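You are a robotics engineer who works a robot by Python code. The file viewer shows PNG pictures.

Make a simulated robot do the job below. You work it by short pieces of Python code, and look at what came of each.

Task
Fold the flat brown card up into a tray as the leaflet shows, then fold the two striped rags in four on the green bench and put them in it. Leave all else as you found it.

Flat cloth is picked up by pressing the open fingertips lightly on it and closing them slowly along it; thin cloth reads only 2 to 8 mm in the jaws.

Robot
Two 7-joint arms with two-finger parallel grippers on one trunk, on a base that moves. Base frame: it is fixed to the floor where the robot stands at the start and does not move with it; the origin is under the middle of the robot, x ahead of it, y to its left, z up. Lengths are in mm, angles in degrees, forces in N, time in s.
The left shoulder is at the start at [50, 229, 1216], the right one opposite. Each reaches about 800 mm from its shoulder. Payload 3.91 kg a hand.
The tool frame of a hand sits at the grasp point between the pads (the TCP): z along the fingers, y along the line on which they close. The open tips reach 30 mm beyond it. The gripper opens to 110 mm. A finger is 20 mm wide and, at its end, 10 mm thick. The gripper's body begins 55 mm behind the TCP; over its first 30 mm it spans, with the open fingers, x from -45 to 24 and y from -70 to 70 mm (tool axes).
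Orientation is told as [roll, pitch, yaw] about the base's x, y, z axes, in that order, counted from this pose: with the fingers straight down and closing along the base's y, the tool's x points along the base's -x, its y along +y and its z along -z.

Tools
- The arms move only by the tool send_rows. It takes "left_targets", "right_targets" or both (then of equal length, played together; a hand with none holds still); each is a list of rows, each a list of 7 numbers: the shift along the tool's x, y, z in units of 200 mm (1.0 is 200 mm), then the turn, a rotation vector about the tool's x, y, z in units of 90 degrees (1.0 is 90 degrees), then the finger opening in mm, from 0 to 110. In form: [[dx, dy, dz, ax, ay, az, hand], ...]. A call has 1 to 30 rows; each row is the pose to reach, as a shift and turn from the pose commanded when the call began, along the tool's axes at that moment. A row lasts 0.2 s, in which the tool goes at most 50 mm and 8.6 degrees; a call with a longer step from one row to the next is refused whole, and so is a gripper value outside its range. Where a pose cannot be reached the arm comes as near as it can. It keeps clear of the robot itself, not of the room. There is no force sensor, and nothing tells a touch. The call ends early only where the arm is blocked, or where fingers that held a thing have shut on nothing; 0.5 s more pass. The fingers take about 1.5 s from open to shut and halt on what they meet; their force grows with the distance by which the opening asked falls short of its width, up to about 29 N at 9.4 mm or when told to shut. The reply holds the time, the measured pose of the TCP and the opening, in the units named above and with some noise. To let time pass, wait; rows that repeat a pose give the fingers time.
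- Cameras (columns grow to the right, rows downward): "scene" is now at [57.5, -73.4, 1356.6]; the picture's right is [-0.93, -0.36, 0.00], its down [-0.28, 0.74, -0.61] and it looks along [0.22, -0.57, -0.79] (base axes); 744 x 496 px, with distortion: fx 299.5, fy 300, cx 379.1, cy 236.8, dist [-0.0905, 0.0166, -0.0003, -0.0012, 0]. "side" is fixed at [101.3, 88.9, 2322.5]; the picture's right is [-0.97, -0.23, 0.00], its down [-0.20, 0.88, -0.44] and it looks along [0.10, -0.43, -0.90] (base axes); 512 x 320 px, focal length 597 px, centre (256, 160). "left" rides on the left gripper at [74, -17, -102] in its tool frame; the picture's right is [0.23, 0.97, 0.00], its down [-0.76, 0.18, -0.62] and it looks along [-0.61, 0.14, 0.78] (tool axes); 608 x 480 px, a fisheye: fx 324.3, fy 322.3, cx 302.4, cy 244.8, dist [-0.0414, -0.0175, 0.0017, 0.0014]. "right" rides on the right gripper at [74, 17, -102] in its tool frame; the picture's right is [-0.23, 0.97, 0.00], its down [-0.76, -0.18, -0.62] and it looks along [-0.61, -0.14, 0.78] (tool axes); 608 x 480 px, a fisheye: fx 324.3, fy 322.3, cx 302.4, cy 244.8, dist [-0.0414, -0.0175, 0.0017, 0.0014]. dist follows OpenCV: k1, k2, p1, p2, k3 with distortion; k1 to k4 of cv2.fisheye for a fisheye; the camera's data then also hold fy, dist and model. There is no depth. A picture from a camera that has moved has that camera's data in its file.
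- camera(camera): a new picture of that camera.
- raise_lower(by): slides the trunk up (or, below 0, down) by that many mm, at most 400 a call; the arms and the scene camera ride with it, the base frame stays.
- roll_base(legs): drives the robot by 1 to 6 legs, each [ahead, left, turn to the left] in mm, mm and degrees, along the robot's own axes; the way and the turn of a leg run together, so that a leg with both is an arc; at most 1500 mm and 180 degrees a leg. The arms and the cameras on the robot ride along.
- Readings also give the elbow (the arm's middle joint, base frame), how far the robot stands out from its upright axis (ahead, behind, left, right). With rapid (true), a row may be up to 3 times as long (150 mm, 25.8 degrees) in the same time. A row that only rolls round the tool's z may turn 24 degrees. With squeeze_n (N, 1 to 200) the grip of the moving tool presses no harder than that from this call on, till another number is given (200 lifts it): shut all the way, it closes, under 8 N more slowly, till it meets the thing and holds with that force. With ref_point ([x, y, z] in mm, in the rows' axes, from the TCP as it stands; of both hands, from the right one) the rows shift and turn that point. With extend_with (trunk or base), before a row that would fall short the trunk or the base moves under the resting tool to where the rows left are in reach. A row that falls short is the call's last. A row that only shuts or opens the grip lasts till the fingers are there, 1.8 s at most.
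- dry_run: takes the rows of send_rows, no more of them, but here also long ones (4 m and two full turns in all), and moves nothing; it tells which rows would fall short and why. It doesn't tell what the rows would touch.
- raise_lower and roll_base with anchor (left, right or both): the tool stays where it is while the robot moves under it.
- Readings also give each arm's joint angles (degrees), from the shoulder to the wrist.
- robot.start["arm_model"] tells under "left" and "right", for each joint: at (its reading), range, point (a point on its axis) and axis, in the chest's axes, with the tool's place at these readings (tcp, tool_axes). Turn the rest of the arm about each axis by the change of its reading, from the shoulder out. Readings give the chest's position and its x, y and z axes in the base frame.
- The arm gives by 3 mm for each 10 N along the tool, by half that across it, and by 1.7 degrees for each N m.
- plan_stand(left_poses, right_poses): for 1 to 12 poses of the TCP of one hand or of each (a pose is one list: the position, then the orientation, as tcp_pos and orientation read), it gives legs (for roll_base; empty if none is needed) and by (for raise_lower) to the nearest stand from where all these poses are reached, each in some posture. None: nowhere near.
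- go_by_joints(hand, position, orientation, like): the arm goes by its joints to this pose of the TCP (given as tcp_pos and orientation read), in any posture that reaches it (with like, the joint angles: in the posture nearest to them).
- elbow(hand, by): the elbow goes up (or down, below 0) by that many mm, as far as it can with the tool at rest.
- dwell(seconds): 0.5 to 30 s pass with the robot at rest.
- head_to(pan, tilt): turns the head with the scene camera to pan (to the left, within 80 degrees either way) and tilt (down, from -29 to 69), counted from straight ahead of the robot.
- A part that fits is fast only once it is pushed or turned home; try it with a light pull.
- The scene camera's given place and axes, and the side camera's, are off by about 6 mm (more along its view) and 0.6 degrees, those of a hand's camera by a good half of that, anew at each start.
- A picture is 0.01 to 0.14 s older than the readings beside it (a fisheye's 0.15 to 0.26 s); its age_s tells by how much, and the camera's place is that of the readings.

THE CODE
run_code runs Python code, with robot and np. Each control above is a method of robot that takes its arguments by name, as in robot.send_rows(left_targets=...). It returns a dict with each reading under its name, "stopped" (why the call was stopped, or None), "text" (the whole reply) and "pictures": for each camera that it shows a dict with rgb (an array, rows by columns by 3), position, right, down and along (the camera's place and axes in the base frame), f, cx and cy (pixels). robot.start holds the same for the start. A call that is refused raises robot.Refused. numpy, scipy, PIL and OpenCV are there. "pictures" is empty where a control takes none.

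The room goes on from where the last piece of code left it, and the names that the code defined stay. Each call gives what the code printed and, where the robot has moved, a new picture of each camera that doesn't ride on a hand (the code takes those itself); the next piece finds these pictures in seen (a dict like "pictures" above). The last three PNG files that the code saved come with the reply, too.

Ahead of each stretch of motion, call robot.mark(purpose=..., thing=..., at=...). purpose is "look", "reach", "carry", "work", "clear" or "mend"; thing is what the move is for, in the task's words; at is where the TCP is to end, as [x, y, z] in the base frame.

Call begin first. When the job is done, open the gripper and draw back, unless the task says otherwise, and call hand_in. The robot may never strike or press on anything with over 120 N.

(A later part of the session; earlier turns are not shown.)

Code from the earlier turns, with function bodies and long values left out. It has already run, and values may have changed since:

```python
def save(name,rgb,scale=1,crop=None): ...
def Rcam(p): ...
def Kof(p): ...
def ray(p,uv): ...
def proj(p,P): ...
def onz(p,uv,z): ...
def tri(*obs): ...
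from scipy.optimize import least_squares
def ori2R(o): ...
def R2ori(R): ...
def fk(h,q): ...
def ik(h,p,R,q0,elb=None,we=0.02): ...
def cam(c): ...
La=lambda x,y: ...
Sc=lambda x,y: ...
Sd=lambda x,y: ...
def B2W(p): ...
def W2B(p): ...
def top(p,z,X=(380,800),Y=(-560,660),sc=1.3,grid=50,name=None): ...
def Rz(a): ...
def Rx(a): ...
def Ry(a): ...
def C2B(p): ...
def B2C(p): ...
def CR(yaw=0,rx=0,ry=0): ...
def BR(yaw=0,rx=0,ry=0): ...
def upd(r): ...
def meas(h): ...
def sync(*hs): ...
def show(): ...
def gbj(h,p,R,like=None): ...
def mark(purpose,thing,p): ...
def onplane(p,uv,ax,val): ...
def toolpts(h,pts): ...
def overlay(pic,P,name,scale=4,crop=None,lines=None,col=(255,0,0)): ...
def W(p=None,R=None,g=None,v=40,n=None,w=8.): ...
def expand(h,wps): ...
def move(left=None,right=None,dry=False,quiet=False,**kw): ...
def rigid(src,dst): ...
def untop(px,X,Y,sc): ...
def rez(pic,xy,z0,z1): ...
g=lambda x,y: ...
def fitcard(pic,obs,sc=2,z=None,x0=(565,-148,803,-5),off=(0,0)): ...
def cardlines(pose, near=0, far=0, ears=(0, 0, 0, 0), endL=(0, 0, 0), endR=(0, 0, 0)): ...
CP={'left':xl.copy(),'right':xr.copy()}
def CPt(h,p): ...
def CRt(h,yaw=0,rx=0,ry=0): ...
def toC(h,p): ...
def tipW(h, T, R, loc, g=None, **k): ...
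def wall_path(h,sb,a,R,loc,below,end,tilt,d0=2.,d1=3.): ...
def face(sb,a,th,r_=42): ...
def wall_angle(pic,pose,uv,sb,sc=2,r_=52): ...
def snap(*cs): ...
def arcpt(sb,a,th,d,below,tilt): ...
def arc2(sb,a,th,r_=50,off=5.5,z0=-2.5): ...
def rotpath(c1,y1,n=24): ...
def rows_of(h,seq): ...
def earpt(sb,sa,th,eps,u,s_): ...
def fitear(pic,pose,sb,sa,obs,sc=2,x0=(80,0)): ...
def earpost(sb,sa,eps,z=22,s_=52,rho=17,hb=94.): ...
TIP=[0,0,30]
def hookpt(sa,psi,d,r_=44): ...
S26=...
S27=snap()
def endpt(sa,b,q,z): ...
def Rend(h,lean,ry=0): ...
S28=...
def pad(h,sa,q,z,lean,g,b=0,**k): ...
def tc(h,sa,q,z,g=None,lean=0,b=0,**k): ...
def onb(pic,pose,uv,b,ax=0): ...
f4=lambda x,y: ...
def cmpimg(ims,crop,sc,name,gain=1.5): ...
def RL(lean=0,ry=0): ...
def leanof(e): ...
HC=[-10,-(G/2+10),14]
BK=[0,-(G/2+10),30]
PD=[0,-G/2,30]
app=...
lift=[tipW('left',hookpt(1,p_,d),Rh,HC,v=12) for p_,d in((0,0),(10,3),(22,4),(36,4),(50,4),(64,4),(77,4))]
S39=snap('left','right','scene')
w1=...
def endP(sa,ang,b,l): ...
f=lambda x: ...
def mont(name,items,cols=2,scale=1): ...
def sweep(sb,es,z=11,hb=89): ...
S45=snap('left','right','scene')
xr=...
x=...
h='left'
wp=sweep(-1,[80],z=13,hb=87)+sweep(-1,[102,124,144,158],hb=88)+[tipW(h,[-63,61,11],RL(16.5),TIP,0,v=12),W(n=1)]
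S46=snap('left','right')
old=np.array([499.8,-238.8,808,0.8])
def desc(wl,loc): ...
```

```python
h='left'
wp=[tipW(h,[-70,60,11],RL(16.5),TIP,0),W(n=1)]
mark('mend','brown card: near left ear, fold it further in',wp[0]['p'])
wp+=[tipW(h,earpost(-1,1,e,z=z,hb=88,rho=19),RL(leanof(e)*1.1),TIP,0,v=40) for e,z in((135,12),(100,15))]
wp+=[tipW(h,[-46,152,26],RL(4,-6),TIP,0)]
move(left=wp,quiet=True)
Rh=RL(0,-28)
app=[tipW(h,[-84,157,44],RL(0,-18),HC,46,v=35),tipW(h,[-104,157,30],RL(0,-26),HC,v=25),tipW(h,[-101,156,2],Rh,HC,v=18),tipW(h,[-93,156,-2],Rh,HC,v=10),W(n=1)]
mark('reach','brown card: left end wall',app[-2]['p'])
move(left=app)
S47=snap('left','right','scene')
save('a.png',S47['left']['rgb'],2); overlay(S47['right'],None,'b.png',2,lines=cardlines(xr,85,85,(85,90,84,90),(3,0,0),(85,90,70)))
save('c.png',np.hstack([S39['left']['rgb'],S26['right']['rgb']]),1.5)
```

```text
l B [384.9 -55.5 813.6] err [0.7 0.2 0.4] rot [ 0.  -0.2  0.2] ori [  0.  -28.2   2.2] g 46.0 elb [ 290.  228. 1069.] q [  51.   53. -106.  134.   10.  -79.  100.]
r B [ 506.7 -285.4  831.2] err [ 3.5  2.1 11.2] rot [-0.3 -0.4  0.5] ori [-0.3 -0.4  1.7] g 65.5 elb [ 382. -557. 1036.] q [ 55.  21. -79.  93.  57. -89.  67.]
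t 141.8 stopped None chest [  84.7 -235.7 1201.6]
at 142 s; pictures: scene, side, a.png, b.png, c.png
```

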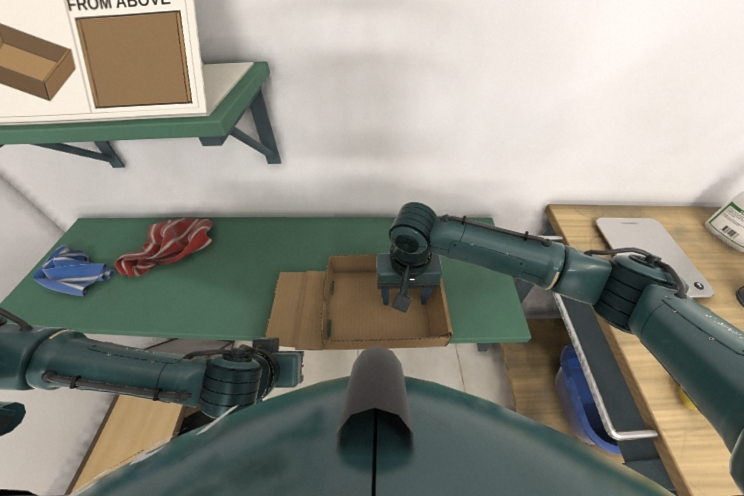

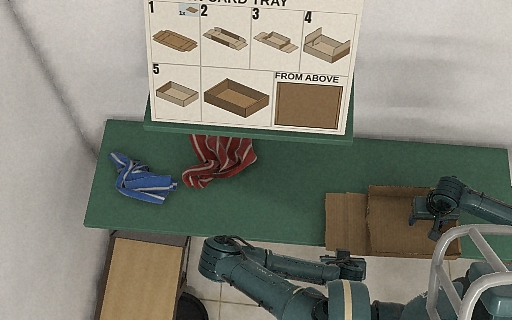

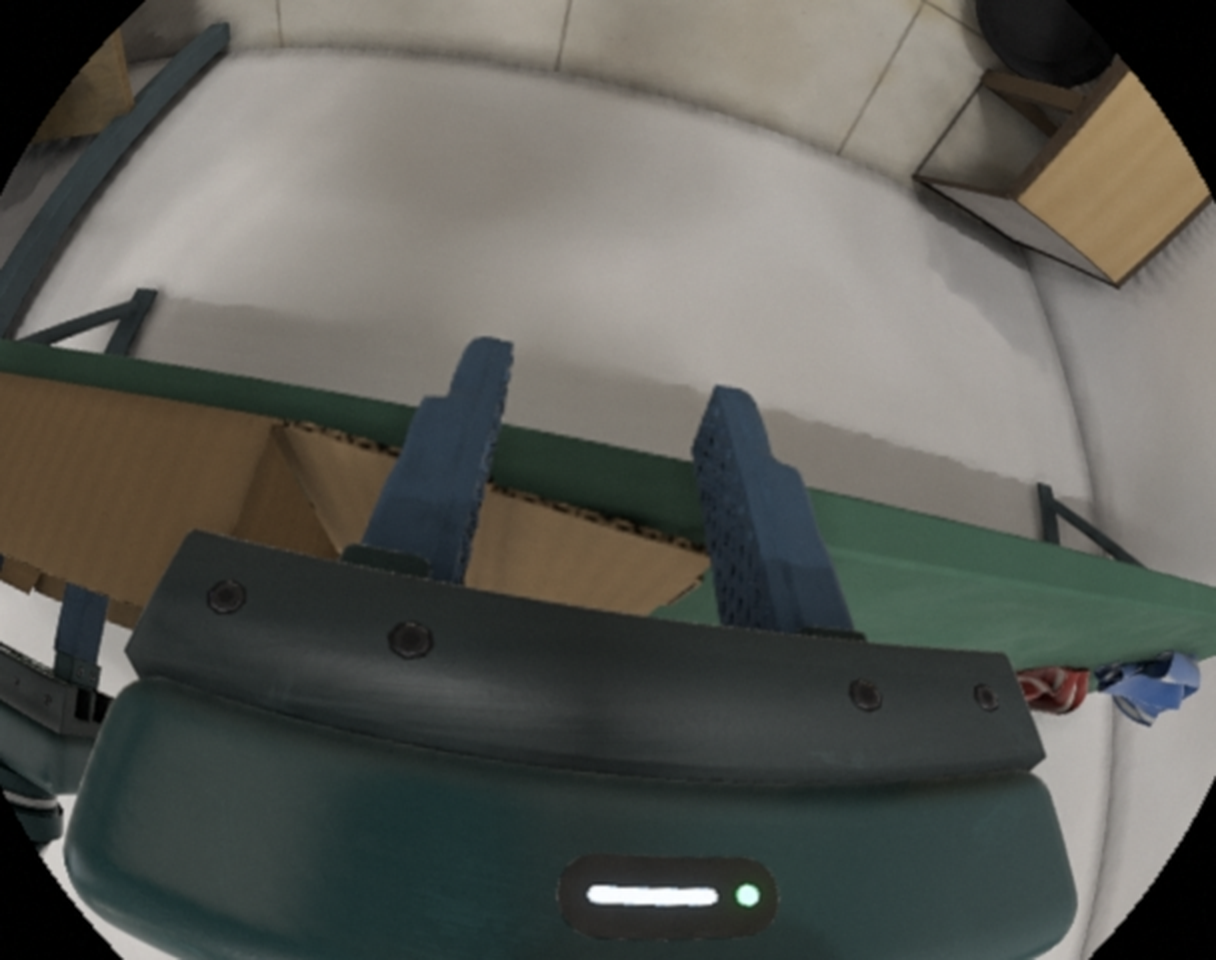

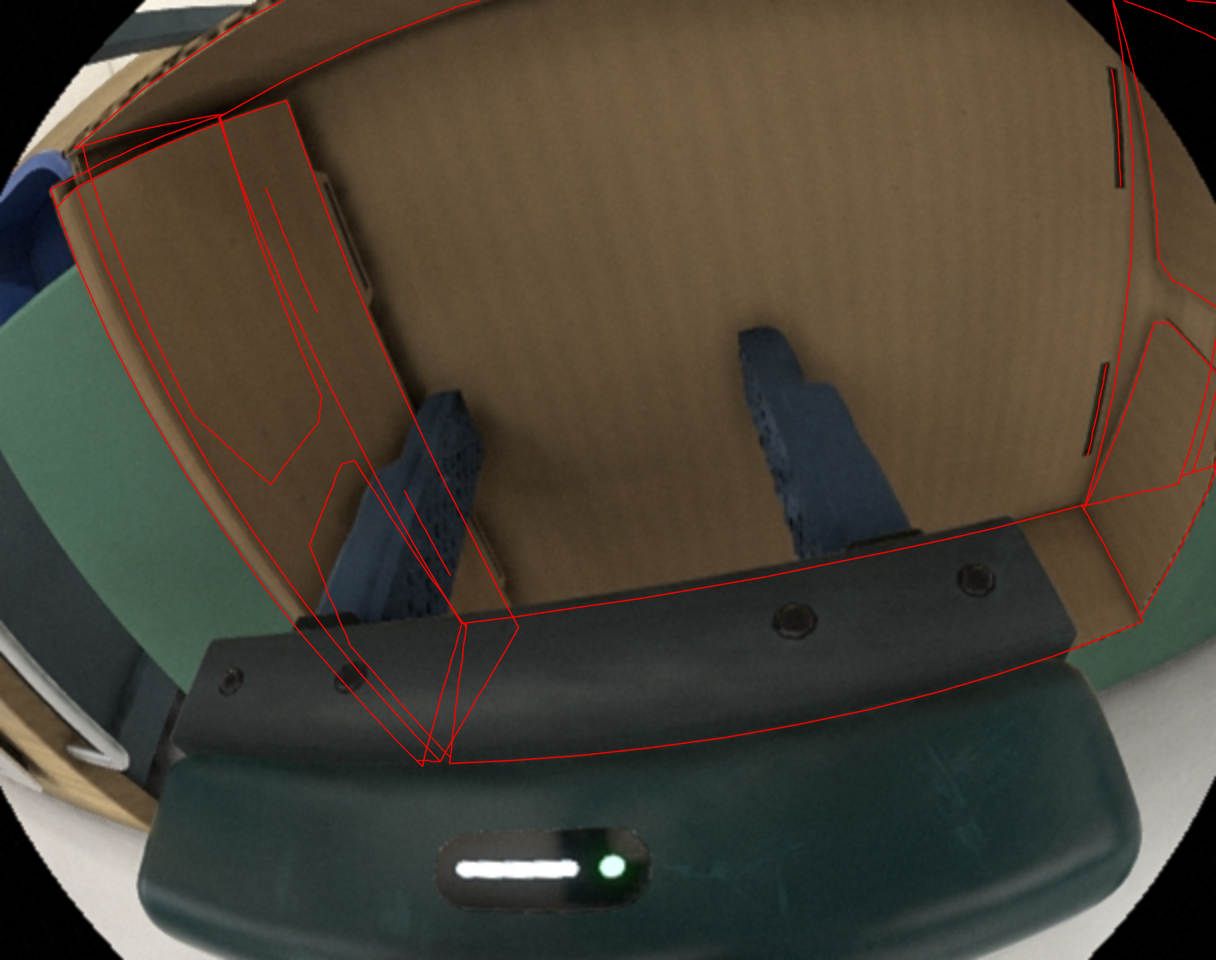

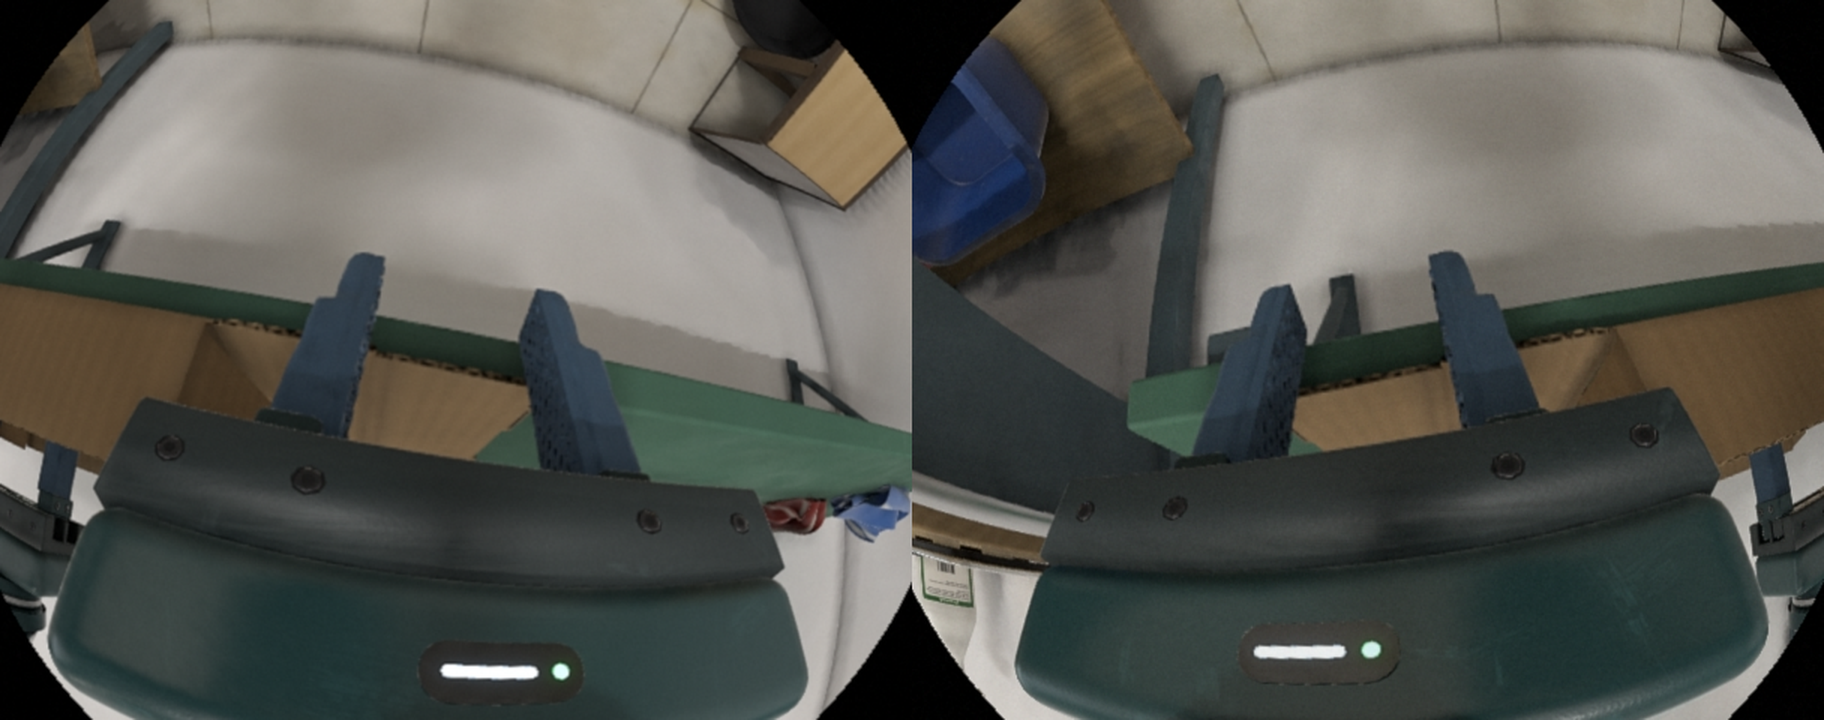

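```python
for S,h,uv,cp in((S47,'left',(278,421),CP['left']),(S39,'left',(277,426),old),(S26,'right',(936,436),np.array([496.6,-237.2,800,1.2]))):
    P=W2B(onz(S[h],np.array(uv)/2-.25,cp[2]-1.5)); print(h,((P-cp[:3])@Rz(cp[3])).round(1))
x=np.array(CP['left']); overlay(S47['left'],None,'a.png',3,crop=(60,140,480,340),lines=cardlines(x,85,85,(85,90,84,90),(5,0,0),(85,90,70))+[B2W(np.array([[427,-300,804.5],[427,100,804.5]]))])
cp=np.array([496.6,-237.2,800,1.2]); overlay(S26['right'],None,'b.png',3,crop=(128,140,548,340),lines=cardlines(cp,75,75,(0,85,0,85),(0,0,0),(0,0,0))+[B2W(np.array([[427,-550,798],[427,-200,798]]))])
```

```text
left [-85.4 111.5  -1.5]
left [-86.5 112.3  -1.5]
right [ -94.1 -112.9   -1.5]
at 142 s; pictures: a.png, b.png
```

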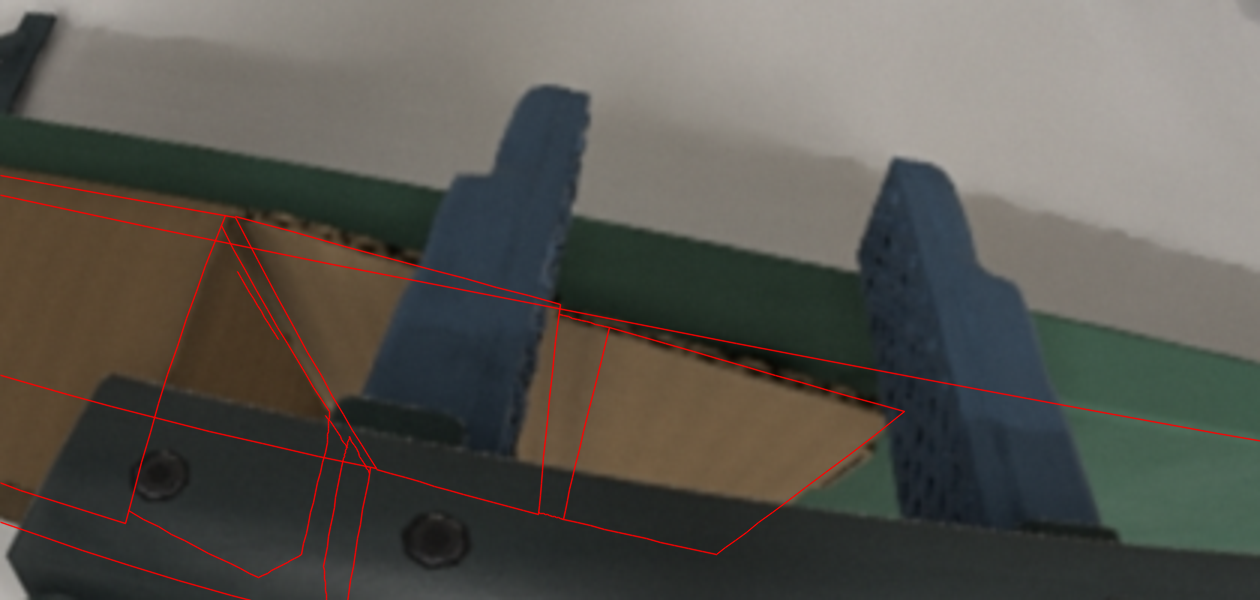

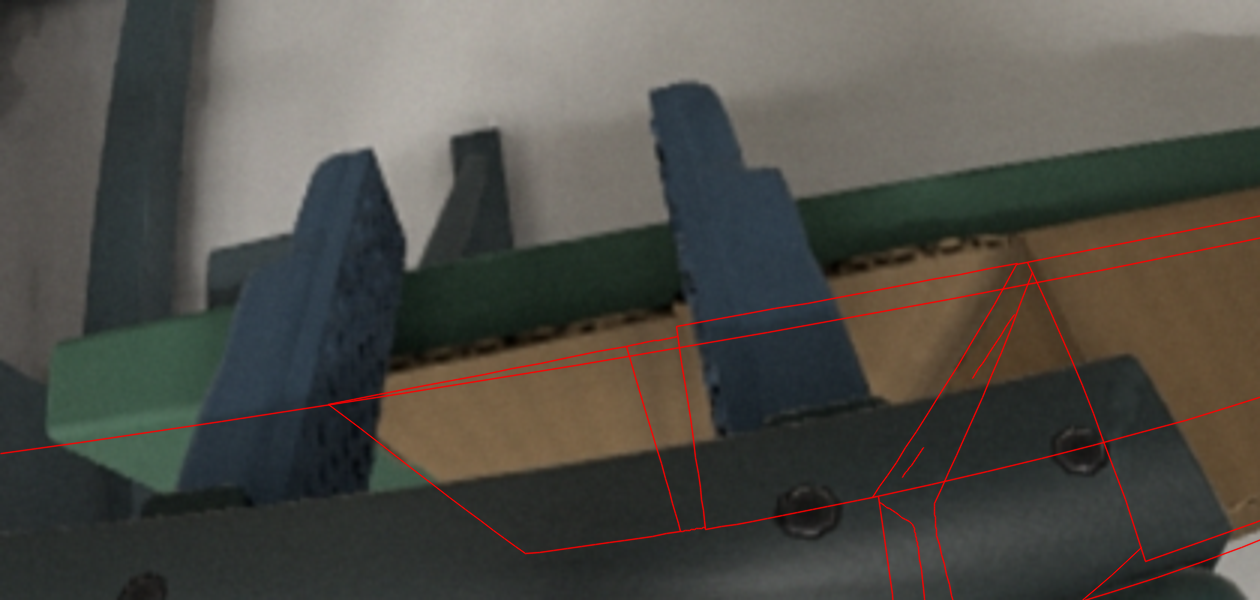

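```python
h='left'
lf=[tipW(h,hookpt(1,ps,d),Rh,HC,v=12) for ps,d in((2,1),(11,4),(22,5.5),(35,5.5),(48,5.5))]+[W(n=1)]
mark('work','brown card: fold up the left end wall',tipW(h,hookpt(1,78,5),Rh,HC)['p'])
move(left=lf)
S48=snap('left','right','scene')
save('a.png',S48['left']['rgb'],2); overlay(S48['right'],None,'b.png',2,lines=cardlines(xr,85,85,(85,90,84,90),(48,0,0),(85,90,70)))
```

```text
l B [394.6 -67.4 843.9] err [-1.6  1.4 -1.5] rot [0.4 0.3 0. ] ori [  0.5 -27.7   1.8] g 45.5 elb [ 304.  222. 1075.] q [  54.   51. -103.  136.   17.  -84.   98.]
r B [ 507.4 -285.4  831. ] err [ 4.2  2.1 11. ] rot [-0.3 -0.4 -0.1] ori [-0.3 -0.4  1.1] g 65.5 elb [ 382. -557. 1036.] q [ 55.  21. -79.  92.  57. -89.  67.]
t 143.2 stopped None chest [  84.7 -235.4 1201.6]
at 143 s; pictures: scene, side, a.png, b.png
```

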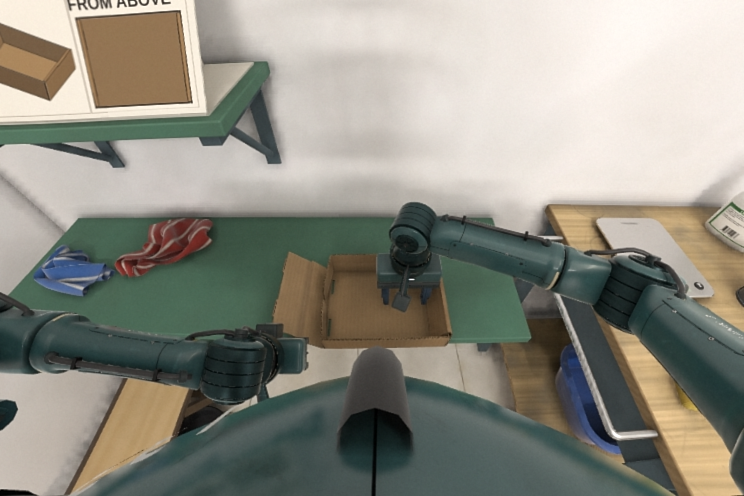

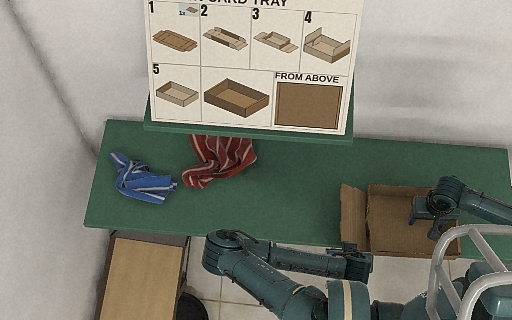

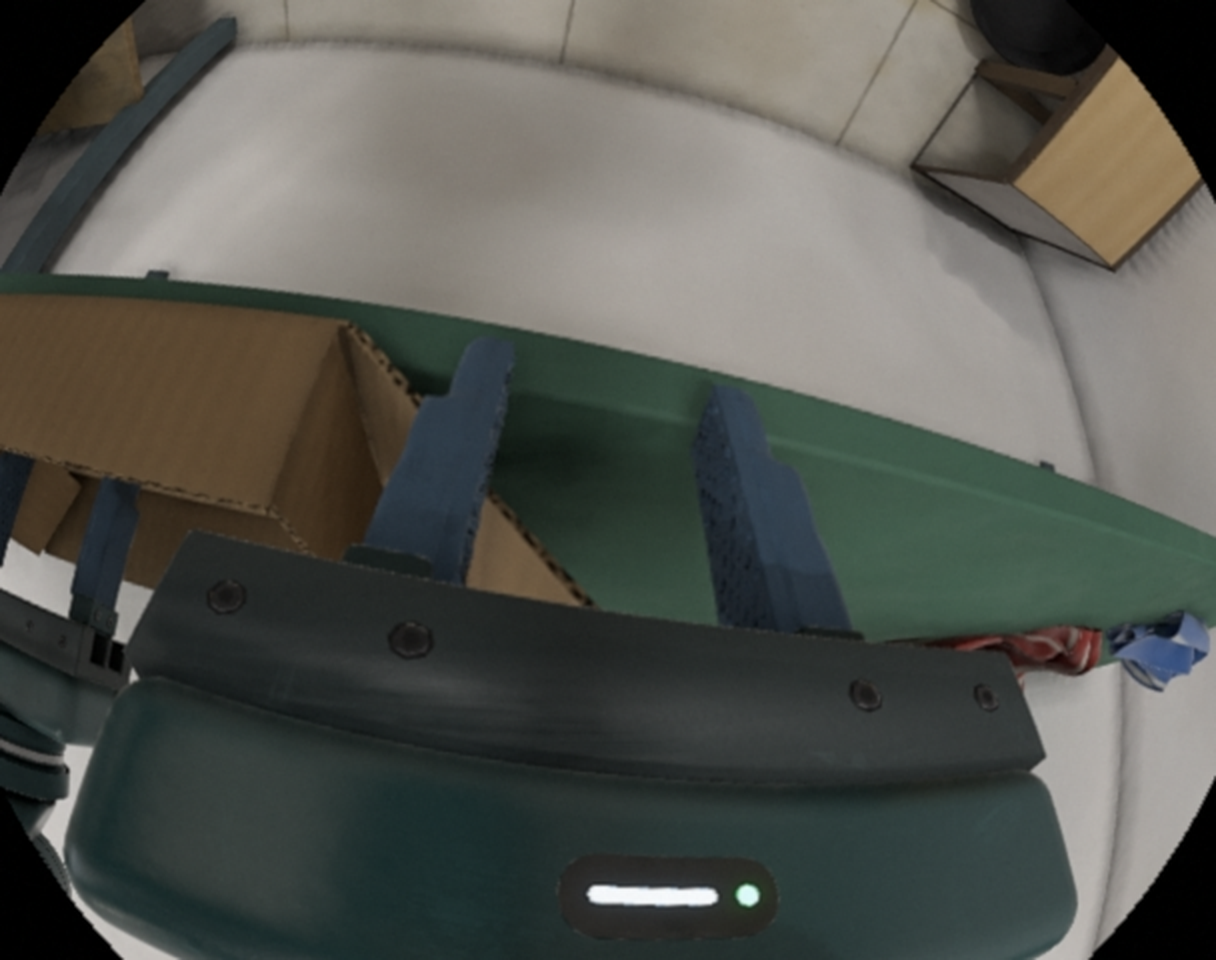

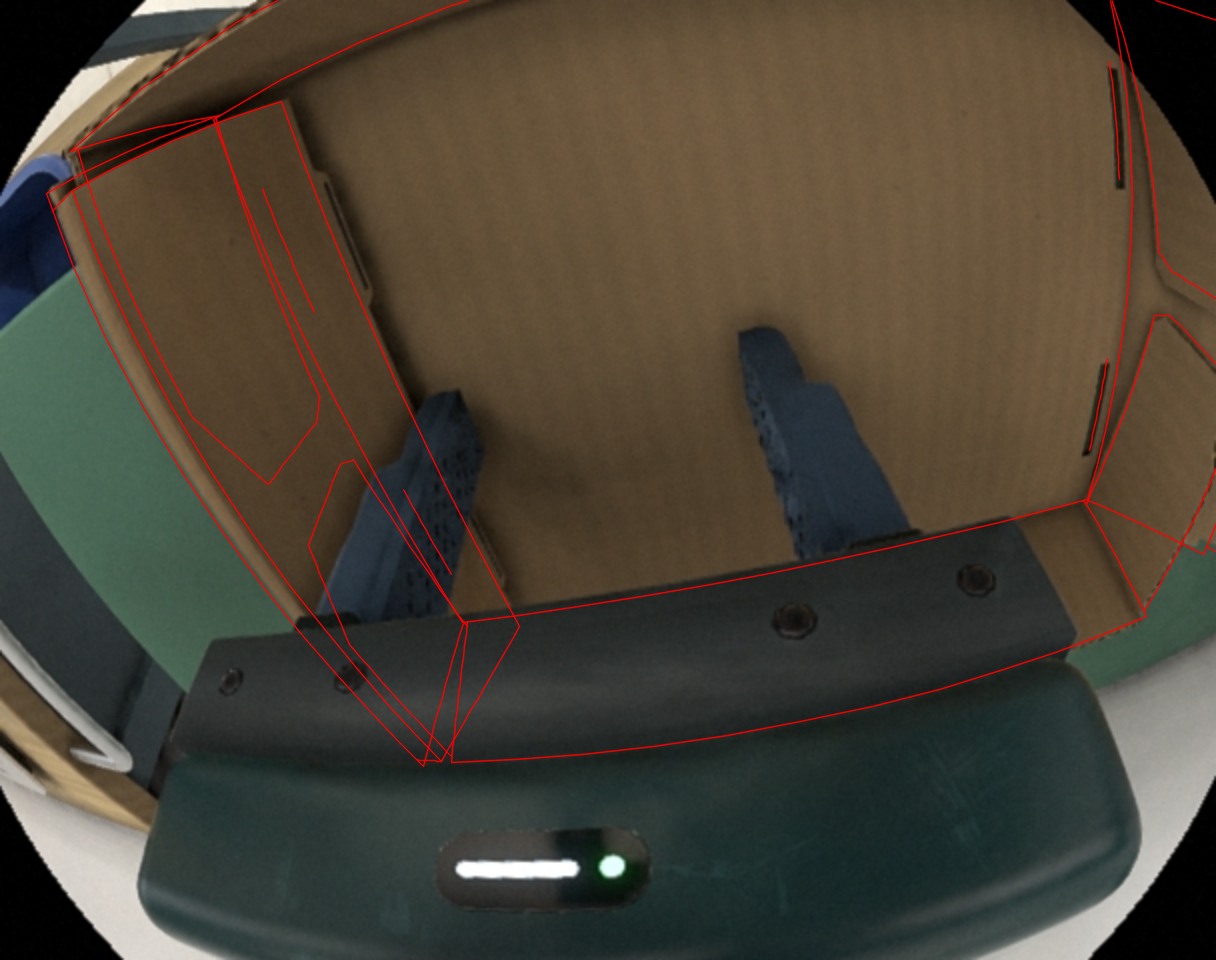

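```python
h='left'
lf=[tipW(h,hookpt(1,ps,d),Rh,HC,v=12) for ps,d in((58,7),(68,7.5),(78,7.5))]+[W(n=1)]
move(left=lf)
S49=snap('left','right','scene')
save('a.png',S49['left']['rgb'],2); overlay(S49['right'],None,'b.png',2,lines=cardlines(xr,85,85,(85,90,84,90),(75,0,0),(85,90,70)))
save('c.png',np.hstack([S27['right']['rgb'],S28['right']['rgb']]),1.5)
```

```text
l B [396.1 -87.1 855.4] err [-2.8  1.5 -1. ] rot [ 0.3  0.3 -0.3] ori [  0.3 -27.7   1.6] g 45.5 elb [ 323.  206. 1070.] q [  56.   47. -102.  137.   20.  -88.   99.]
r B [ 507.6 -285.5  831. ] err [ 4.4  2.  11. ] rot [-0.3 -0.5 -0.2] ori [-0.3 -0.5  1. ] g 65.5 elb [ 381. -557. 1035.] q [ 55.  21. -79.  93.  57. -89.  68.]
t 144.3 stopped None chest [  84.5 -235.3 1200.4]
at 144 s; pictures: scene, side, a.png, b.png, c.png
```

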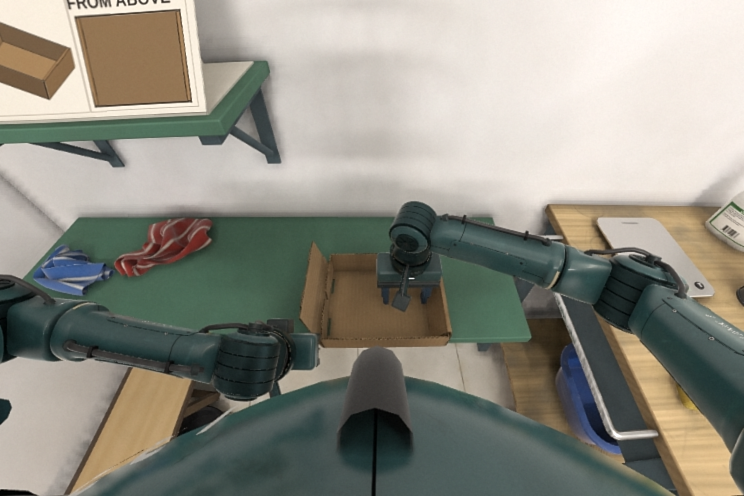

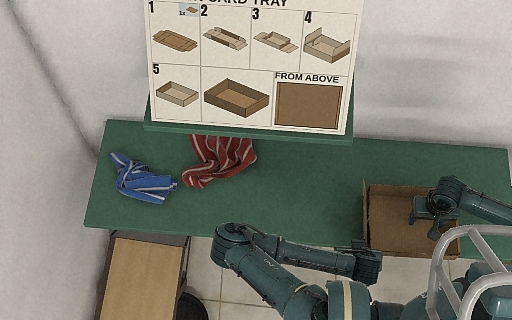

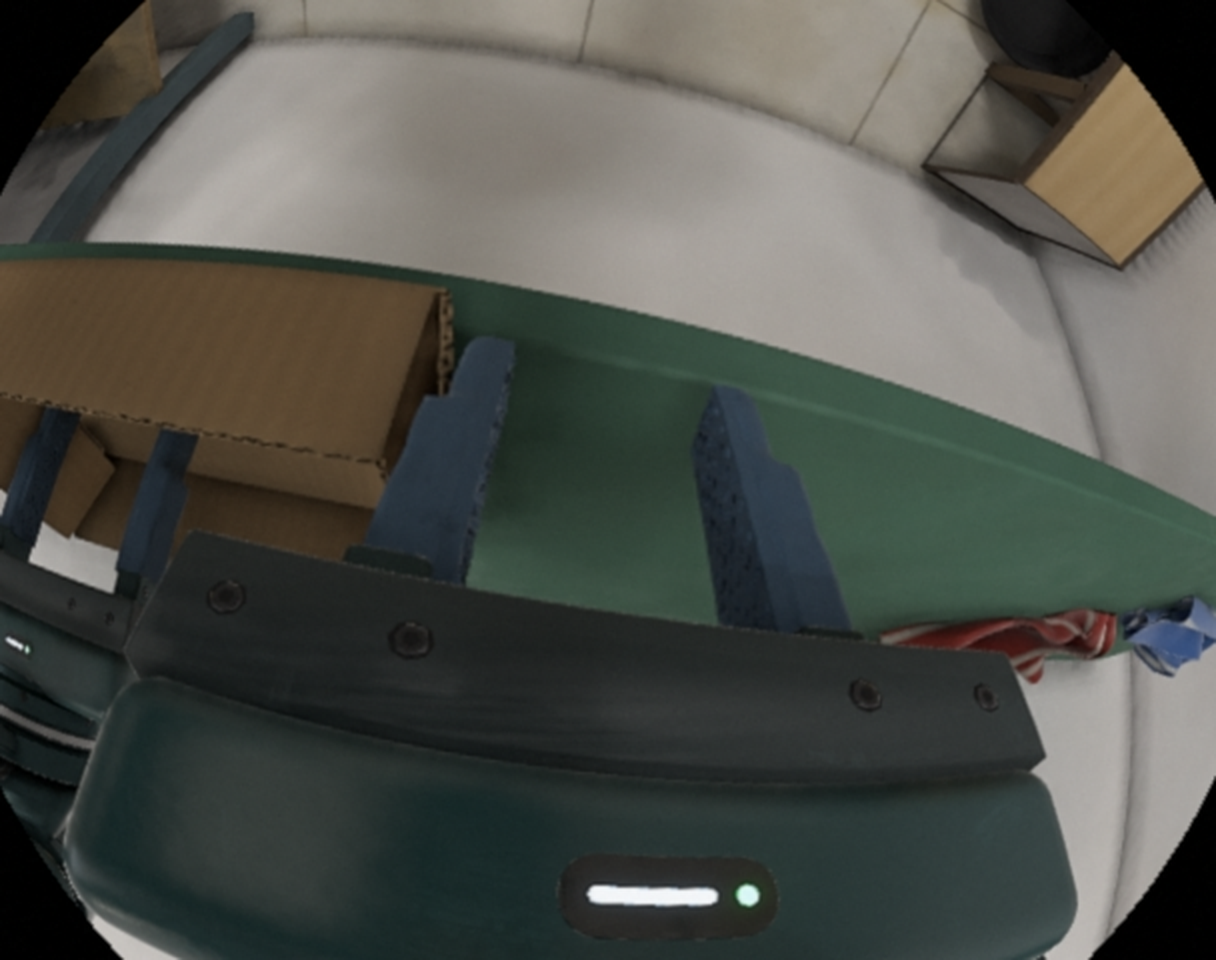

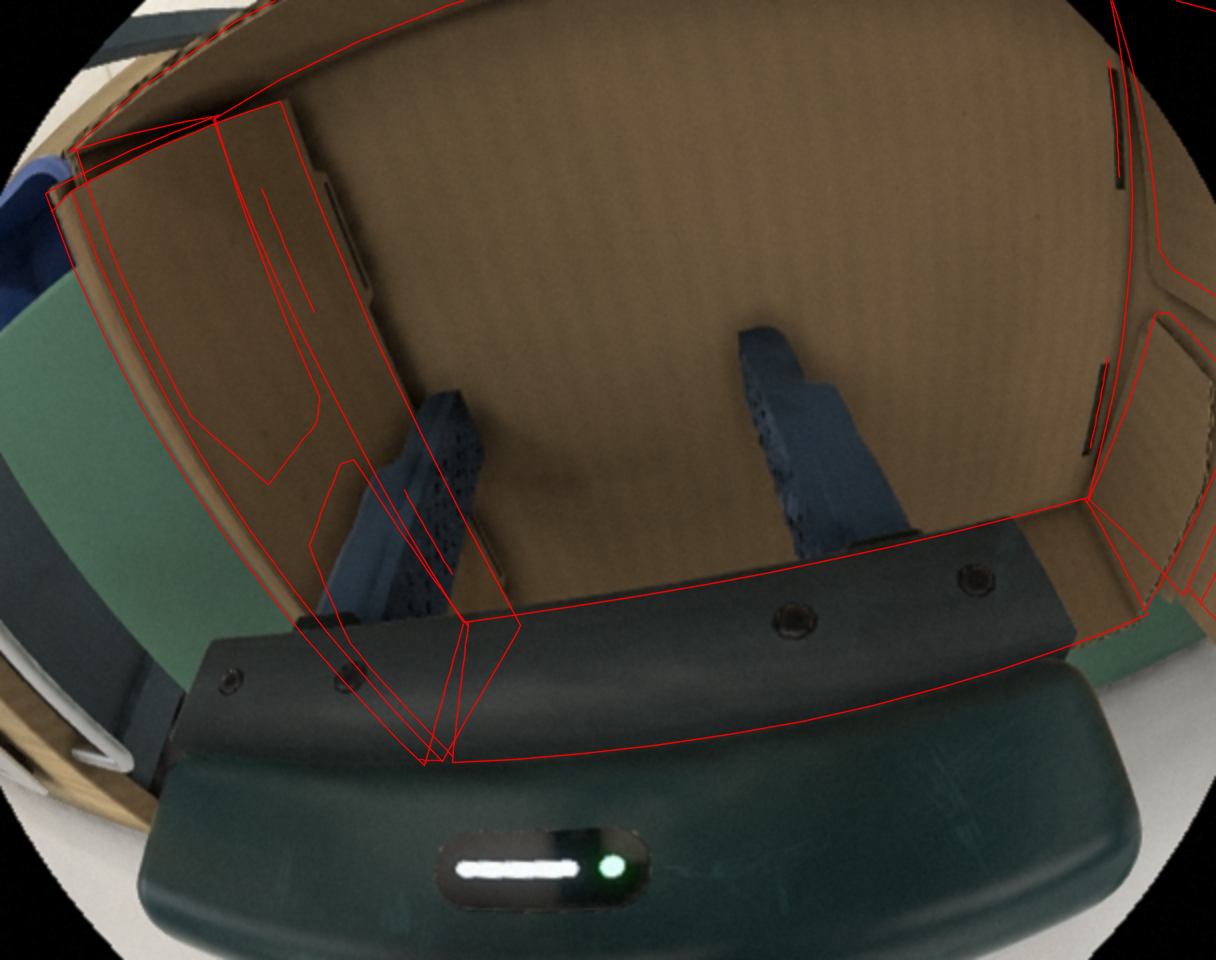

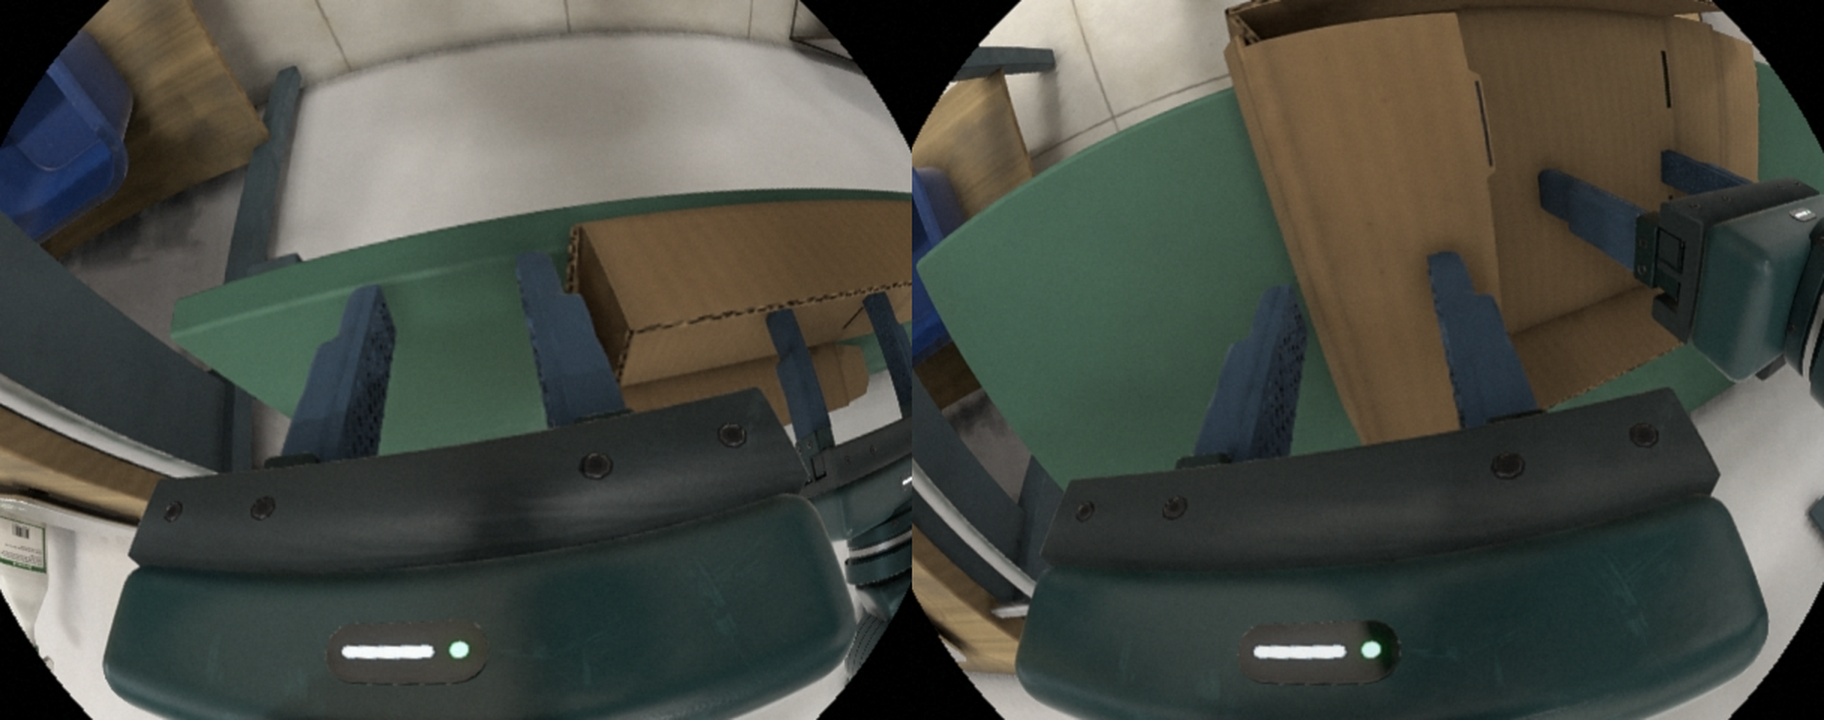

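```python
h='left'
CP['left']=np.array([500.3,-240.8,807.5,1.5])
def reb(wl):
    o=[]
    for w in wl:
        if w['p'] is None: continue
        q=(w['p']-old[:3])@Rz(old[3]); o.append(dict(w,p=CPt('left',q),R=Rz(CP['left'][3]-old[3])@w['R']))
    return o
w2=reb(w1)
mark('work','brown card: roll the left end wall over the ears',w2[-1]['p'])
move(left=w2[:7]+[W(n=1)])
S50=snap('left','right','scene')
save('a.png',S50['left']['rgb'],2); overlay(S50['right'],None,'b.png',2,lines=cardlines(xr,85,85,(90,90,90,90),(88,20,20),(85,90,70)))
```

```text
l B [ 487.9 -113.5  923.6] err [0.6 1.  0.9] rot [ 0.1 -0.  -0.3] ori [-15.   -6.8   3. ] g 45.5 elb [ 352.  210. 1144.] q [ 75.  48. -92. 118.  73. -67.  74.]
r B [ 509.9 -285.7  831.1] err [ 6.7  1.8 11.1] rot [-0.3 -0.8 -0.1] ori [-0.3 -0.8  1.1] g 65.8 elb [ 381. -557. 1036.] q [ 55.  21. -79.  92.  57. -89.  67.]
t 147.0 stopped None chest [  85.1 -235.2 1201. ]
at 147 s; pictures: scene, side, a.png, b.png
```

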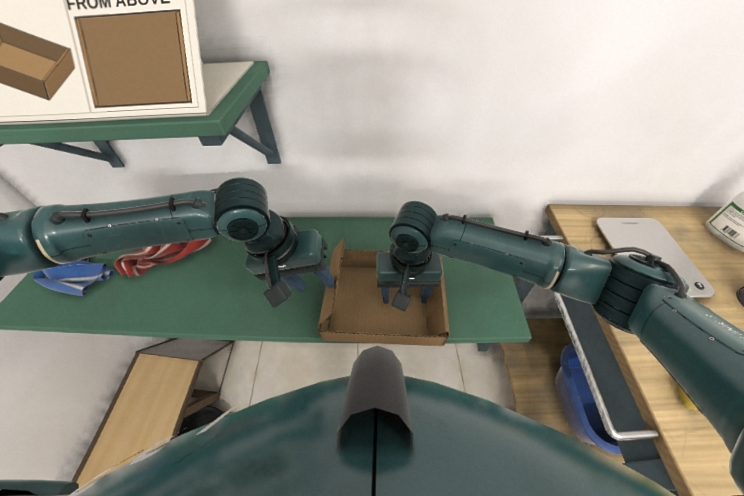

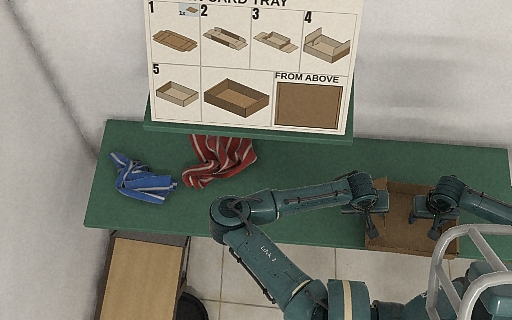

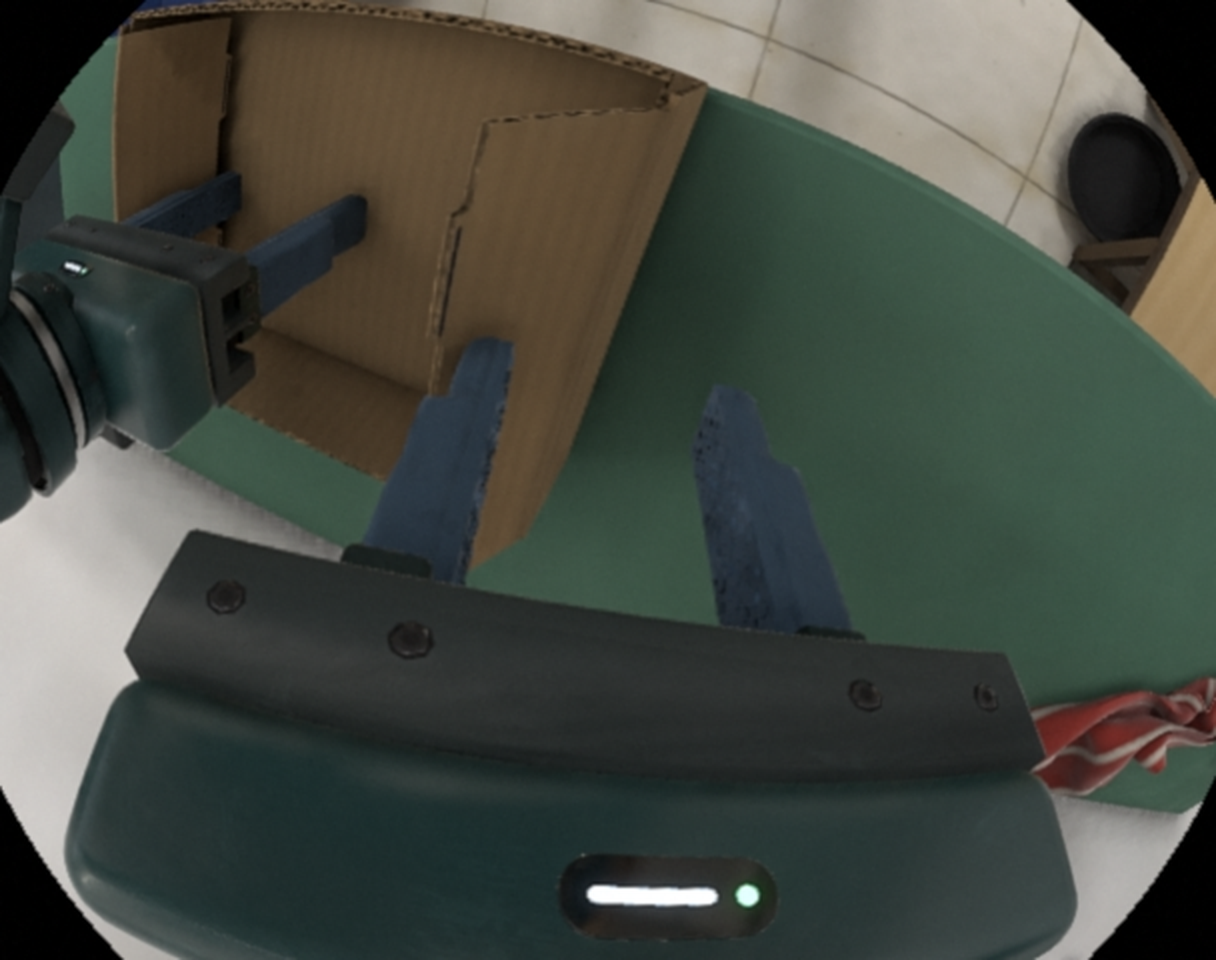

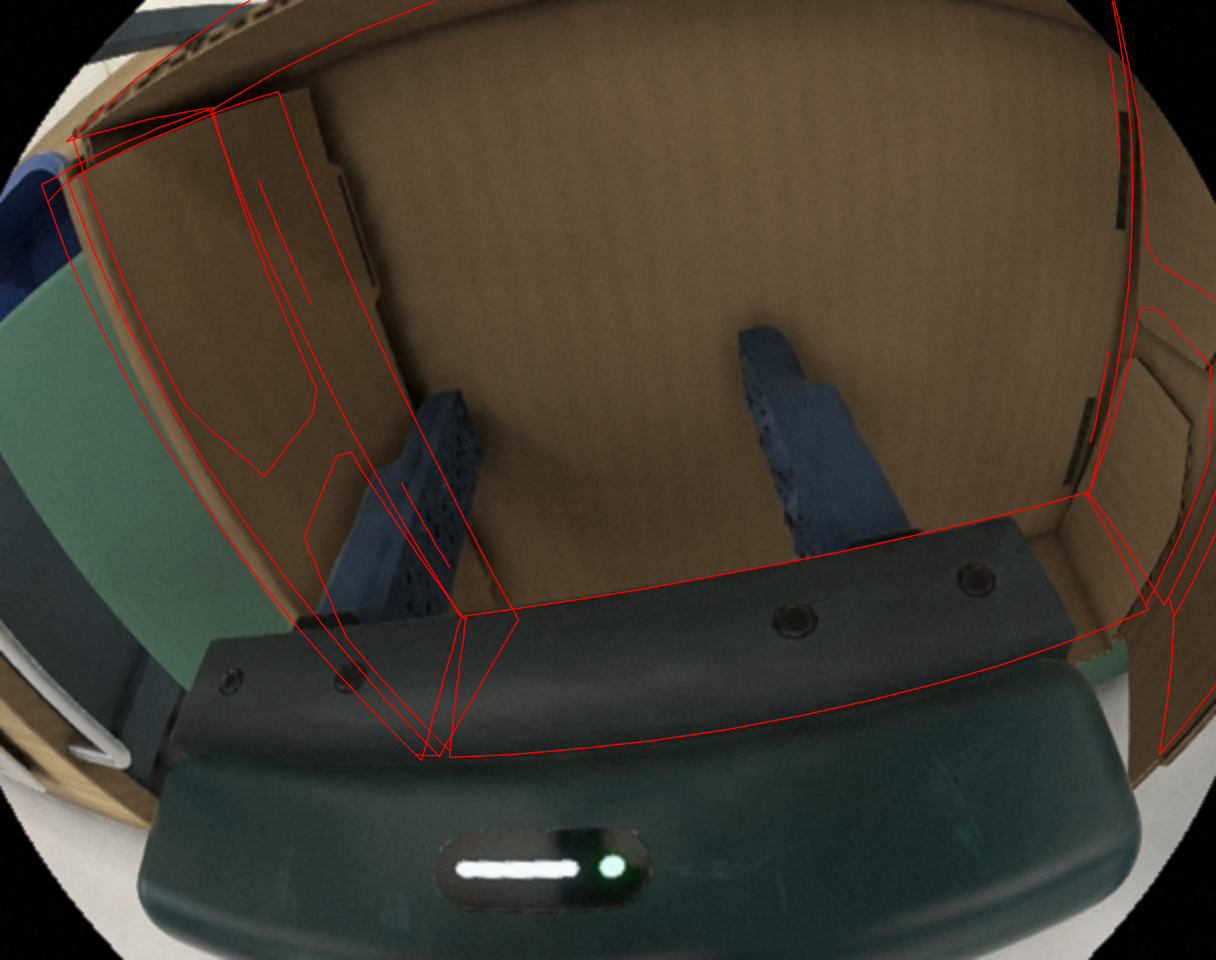

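```python
xr=fitcard(S50['right'],[((-63.5,106),(1123,111)),((-28.5,106),(1121,229)),((28.5,106),(1091,398)),((63.5,106),(1069,485)),((86.5,110),(1058,533))],x0=(500,-239,797,-2),z=795.4); xr[2]=795.4
def fitend(pic,pose,sa,obs,x0=(88,20,20),sc=2,free=False):
    def f(x):
        ps=np.array(pose,float)
        if free: ps=ps+np.array([x[3],x[4],0,0])
        return np.concatenate([proj(pic,B2W(endP(sa,x[:3],*o[0])@Rz(ps[3]).T+ps[:3]))-(np.array(o[1])/sc-.5+.5/sc) for o in obs]+[[0.05*(x[1]-x[2])]])
    r=least_squares(f,np.array(list(x0)+([0,0] if free else []),float)); print('end',r.x,'res',r.fun.round(1)); return r.x
e=fitend(S50['right'],xr,1,[((80,112.5),(1131,788)),((83,63),(1127,640))])
overlay(S50['right'],None,'b.png',2,lines=cardlines(xr,85,85,(92,90,92,90),e,(85,90,70)))
xl=fitcard(S50['left'],[((-88,114,0),(706,85)),((-86.5-4.5,110,52),(668,72)),((-91,-110,52),(135,18))],x0=(505,-241,807,-2),z=807.); xl[2]=807
overlay(S50['left'],None,'a.png',2,lines=cardlines(xl,85,85,(92,90,92,90),e,(85,90,70)))
```

```text
fit [ 505.3 -242.7  797.    -2.2] res [[0.0, 0.6], [-0.3, -0.7], [0.6, 0.3], [-0.7, 0.1], [0.3, -0.3]]
end [ 85.4  68.2 -36.1] res [-0.1 -1.7  1.1  5.1  5.2]
fit [ 506.7 -249.4  807.    -2.5] res [[1.2, -2.4], [0.1, 2.3], [-3.8, -0.7]]
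at 147 s; pictures: b.png, a.png
```

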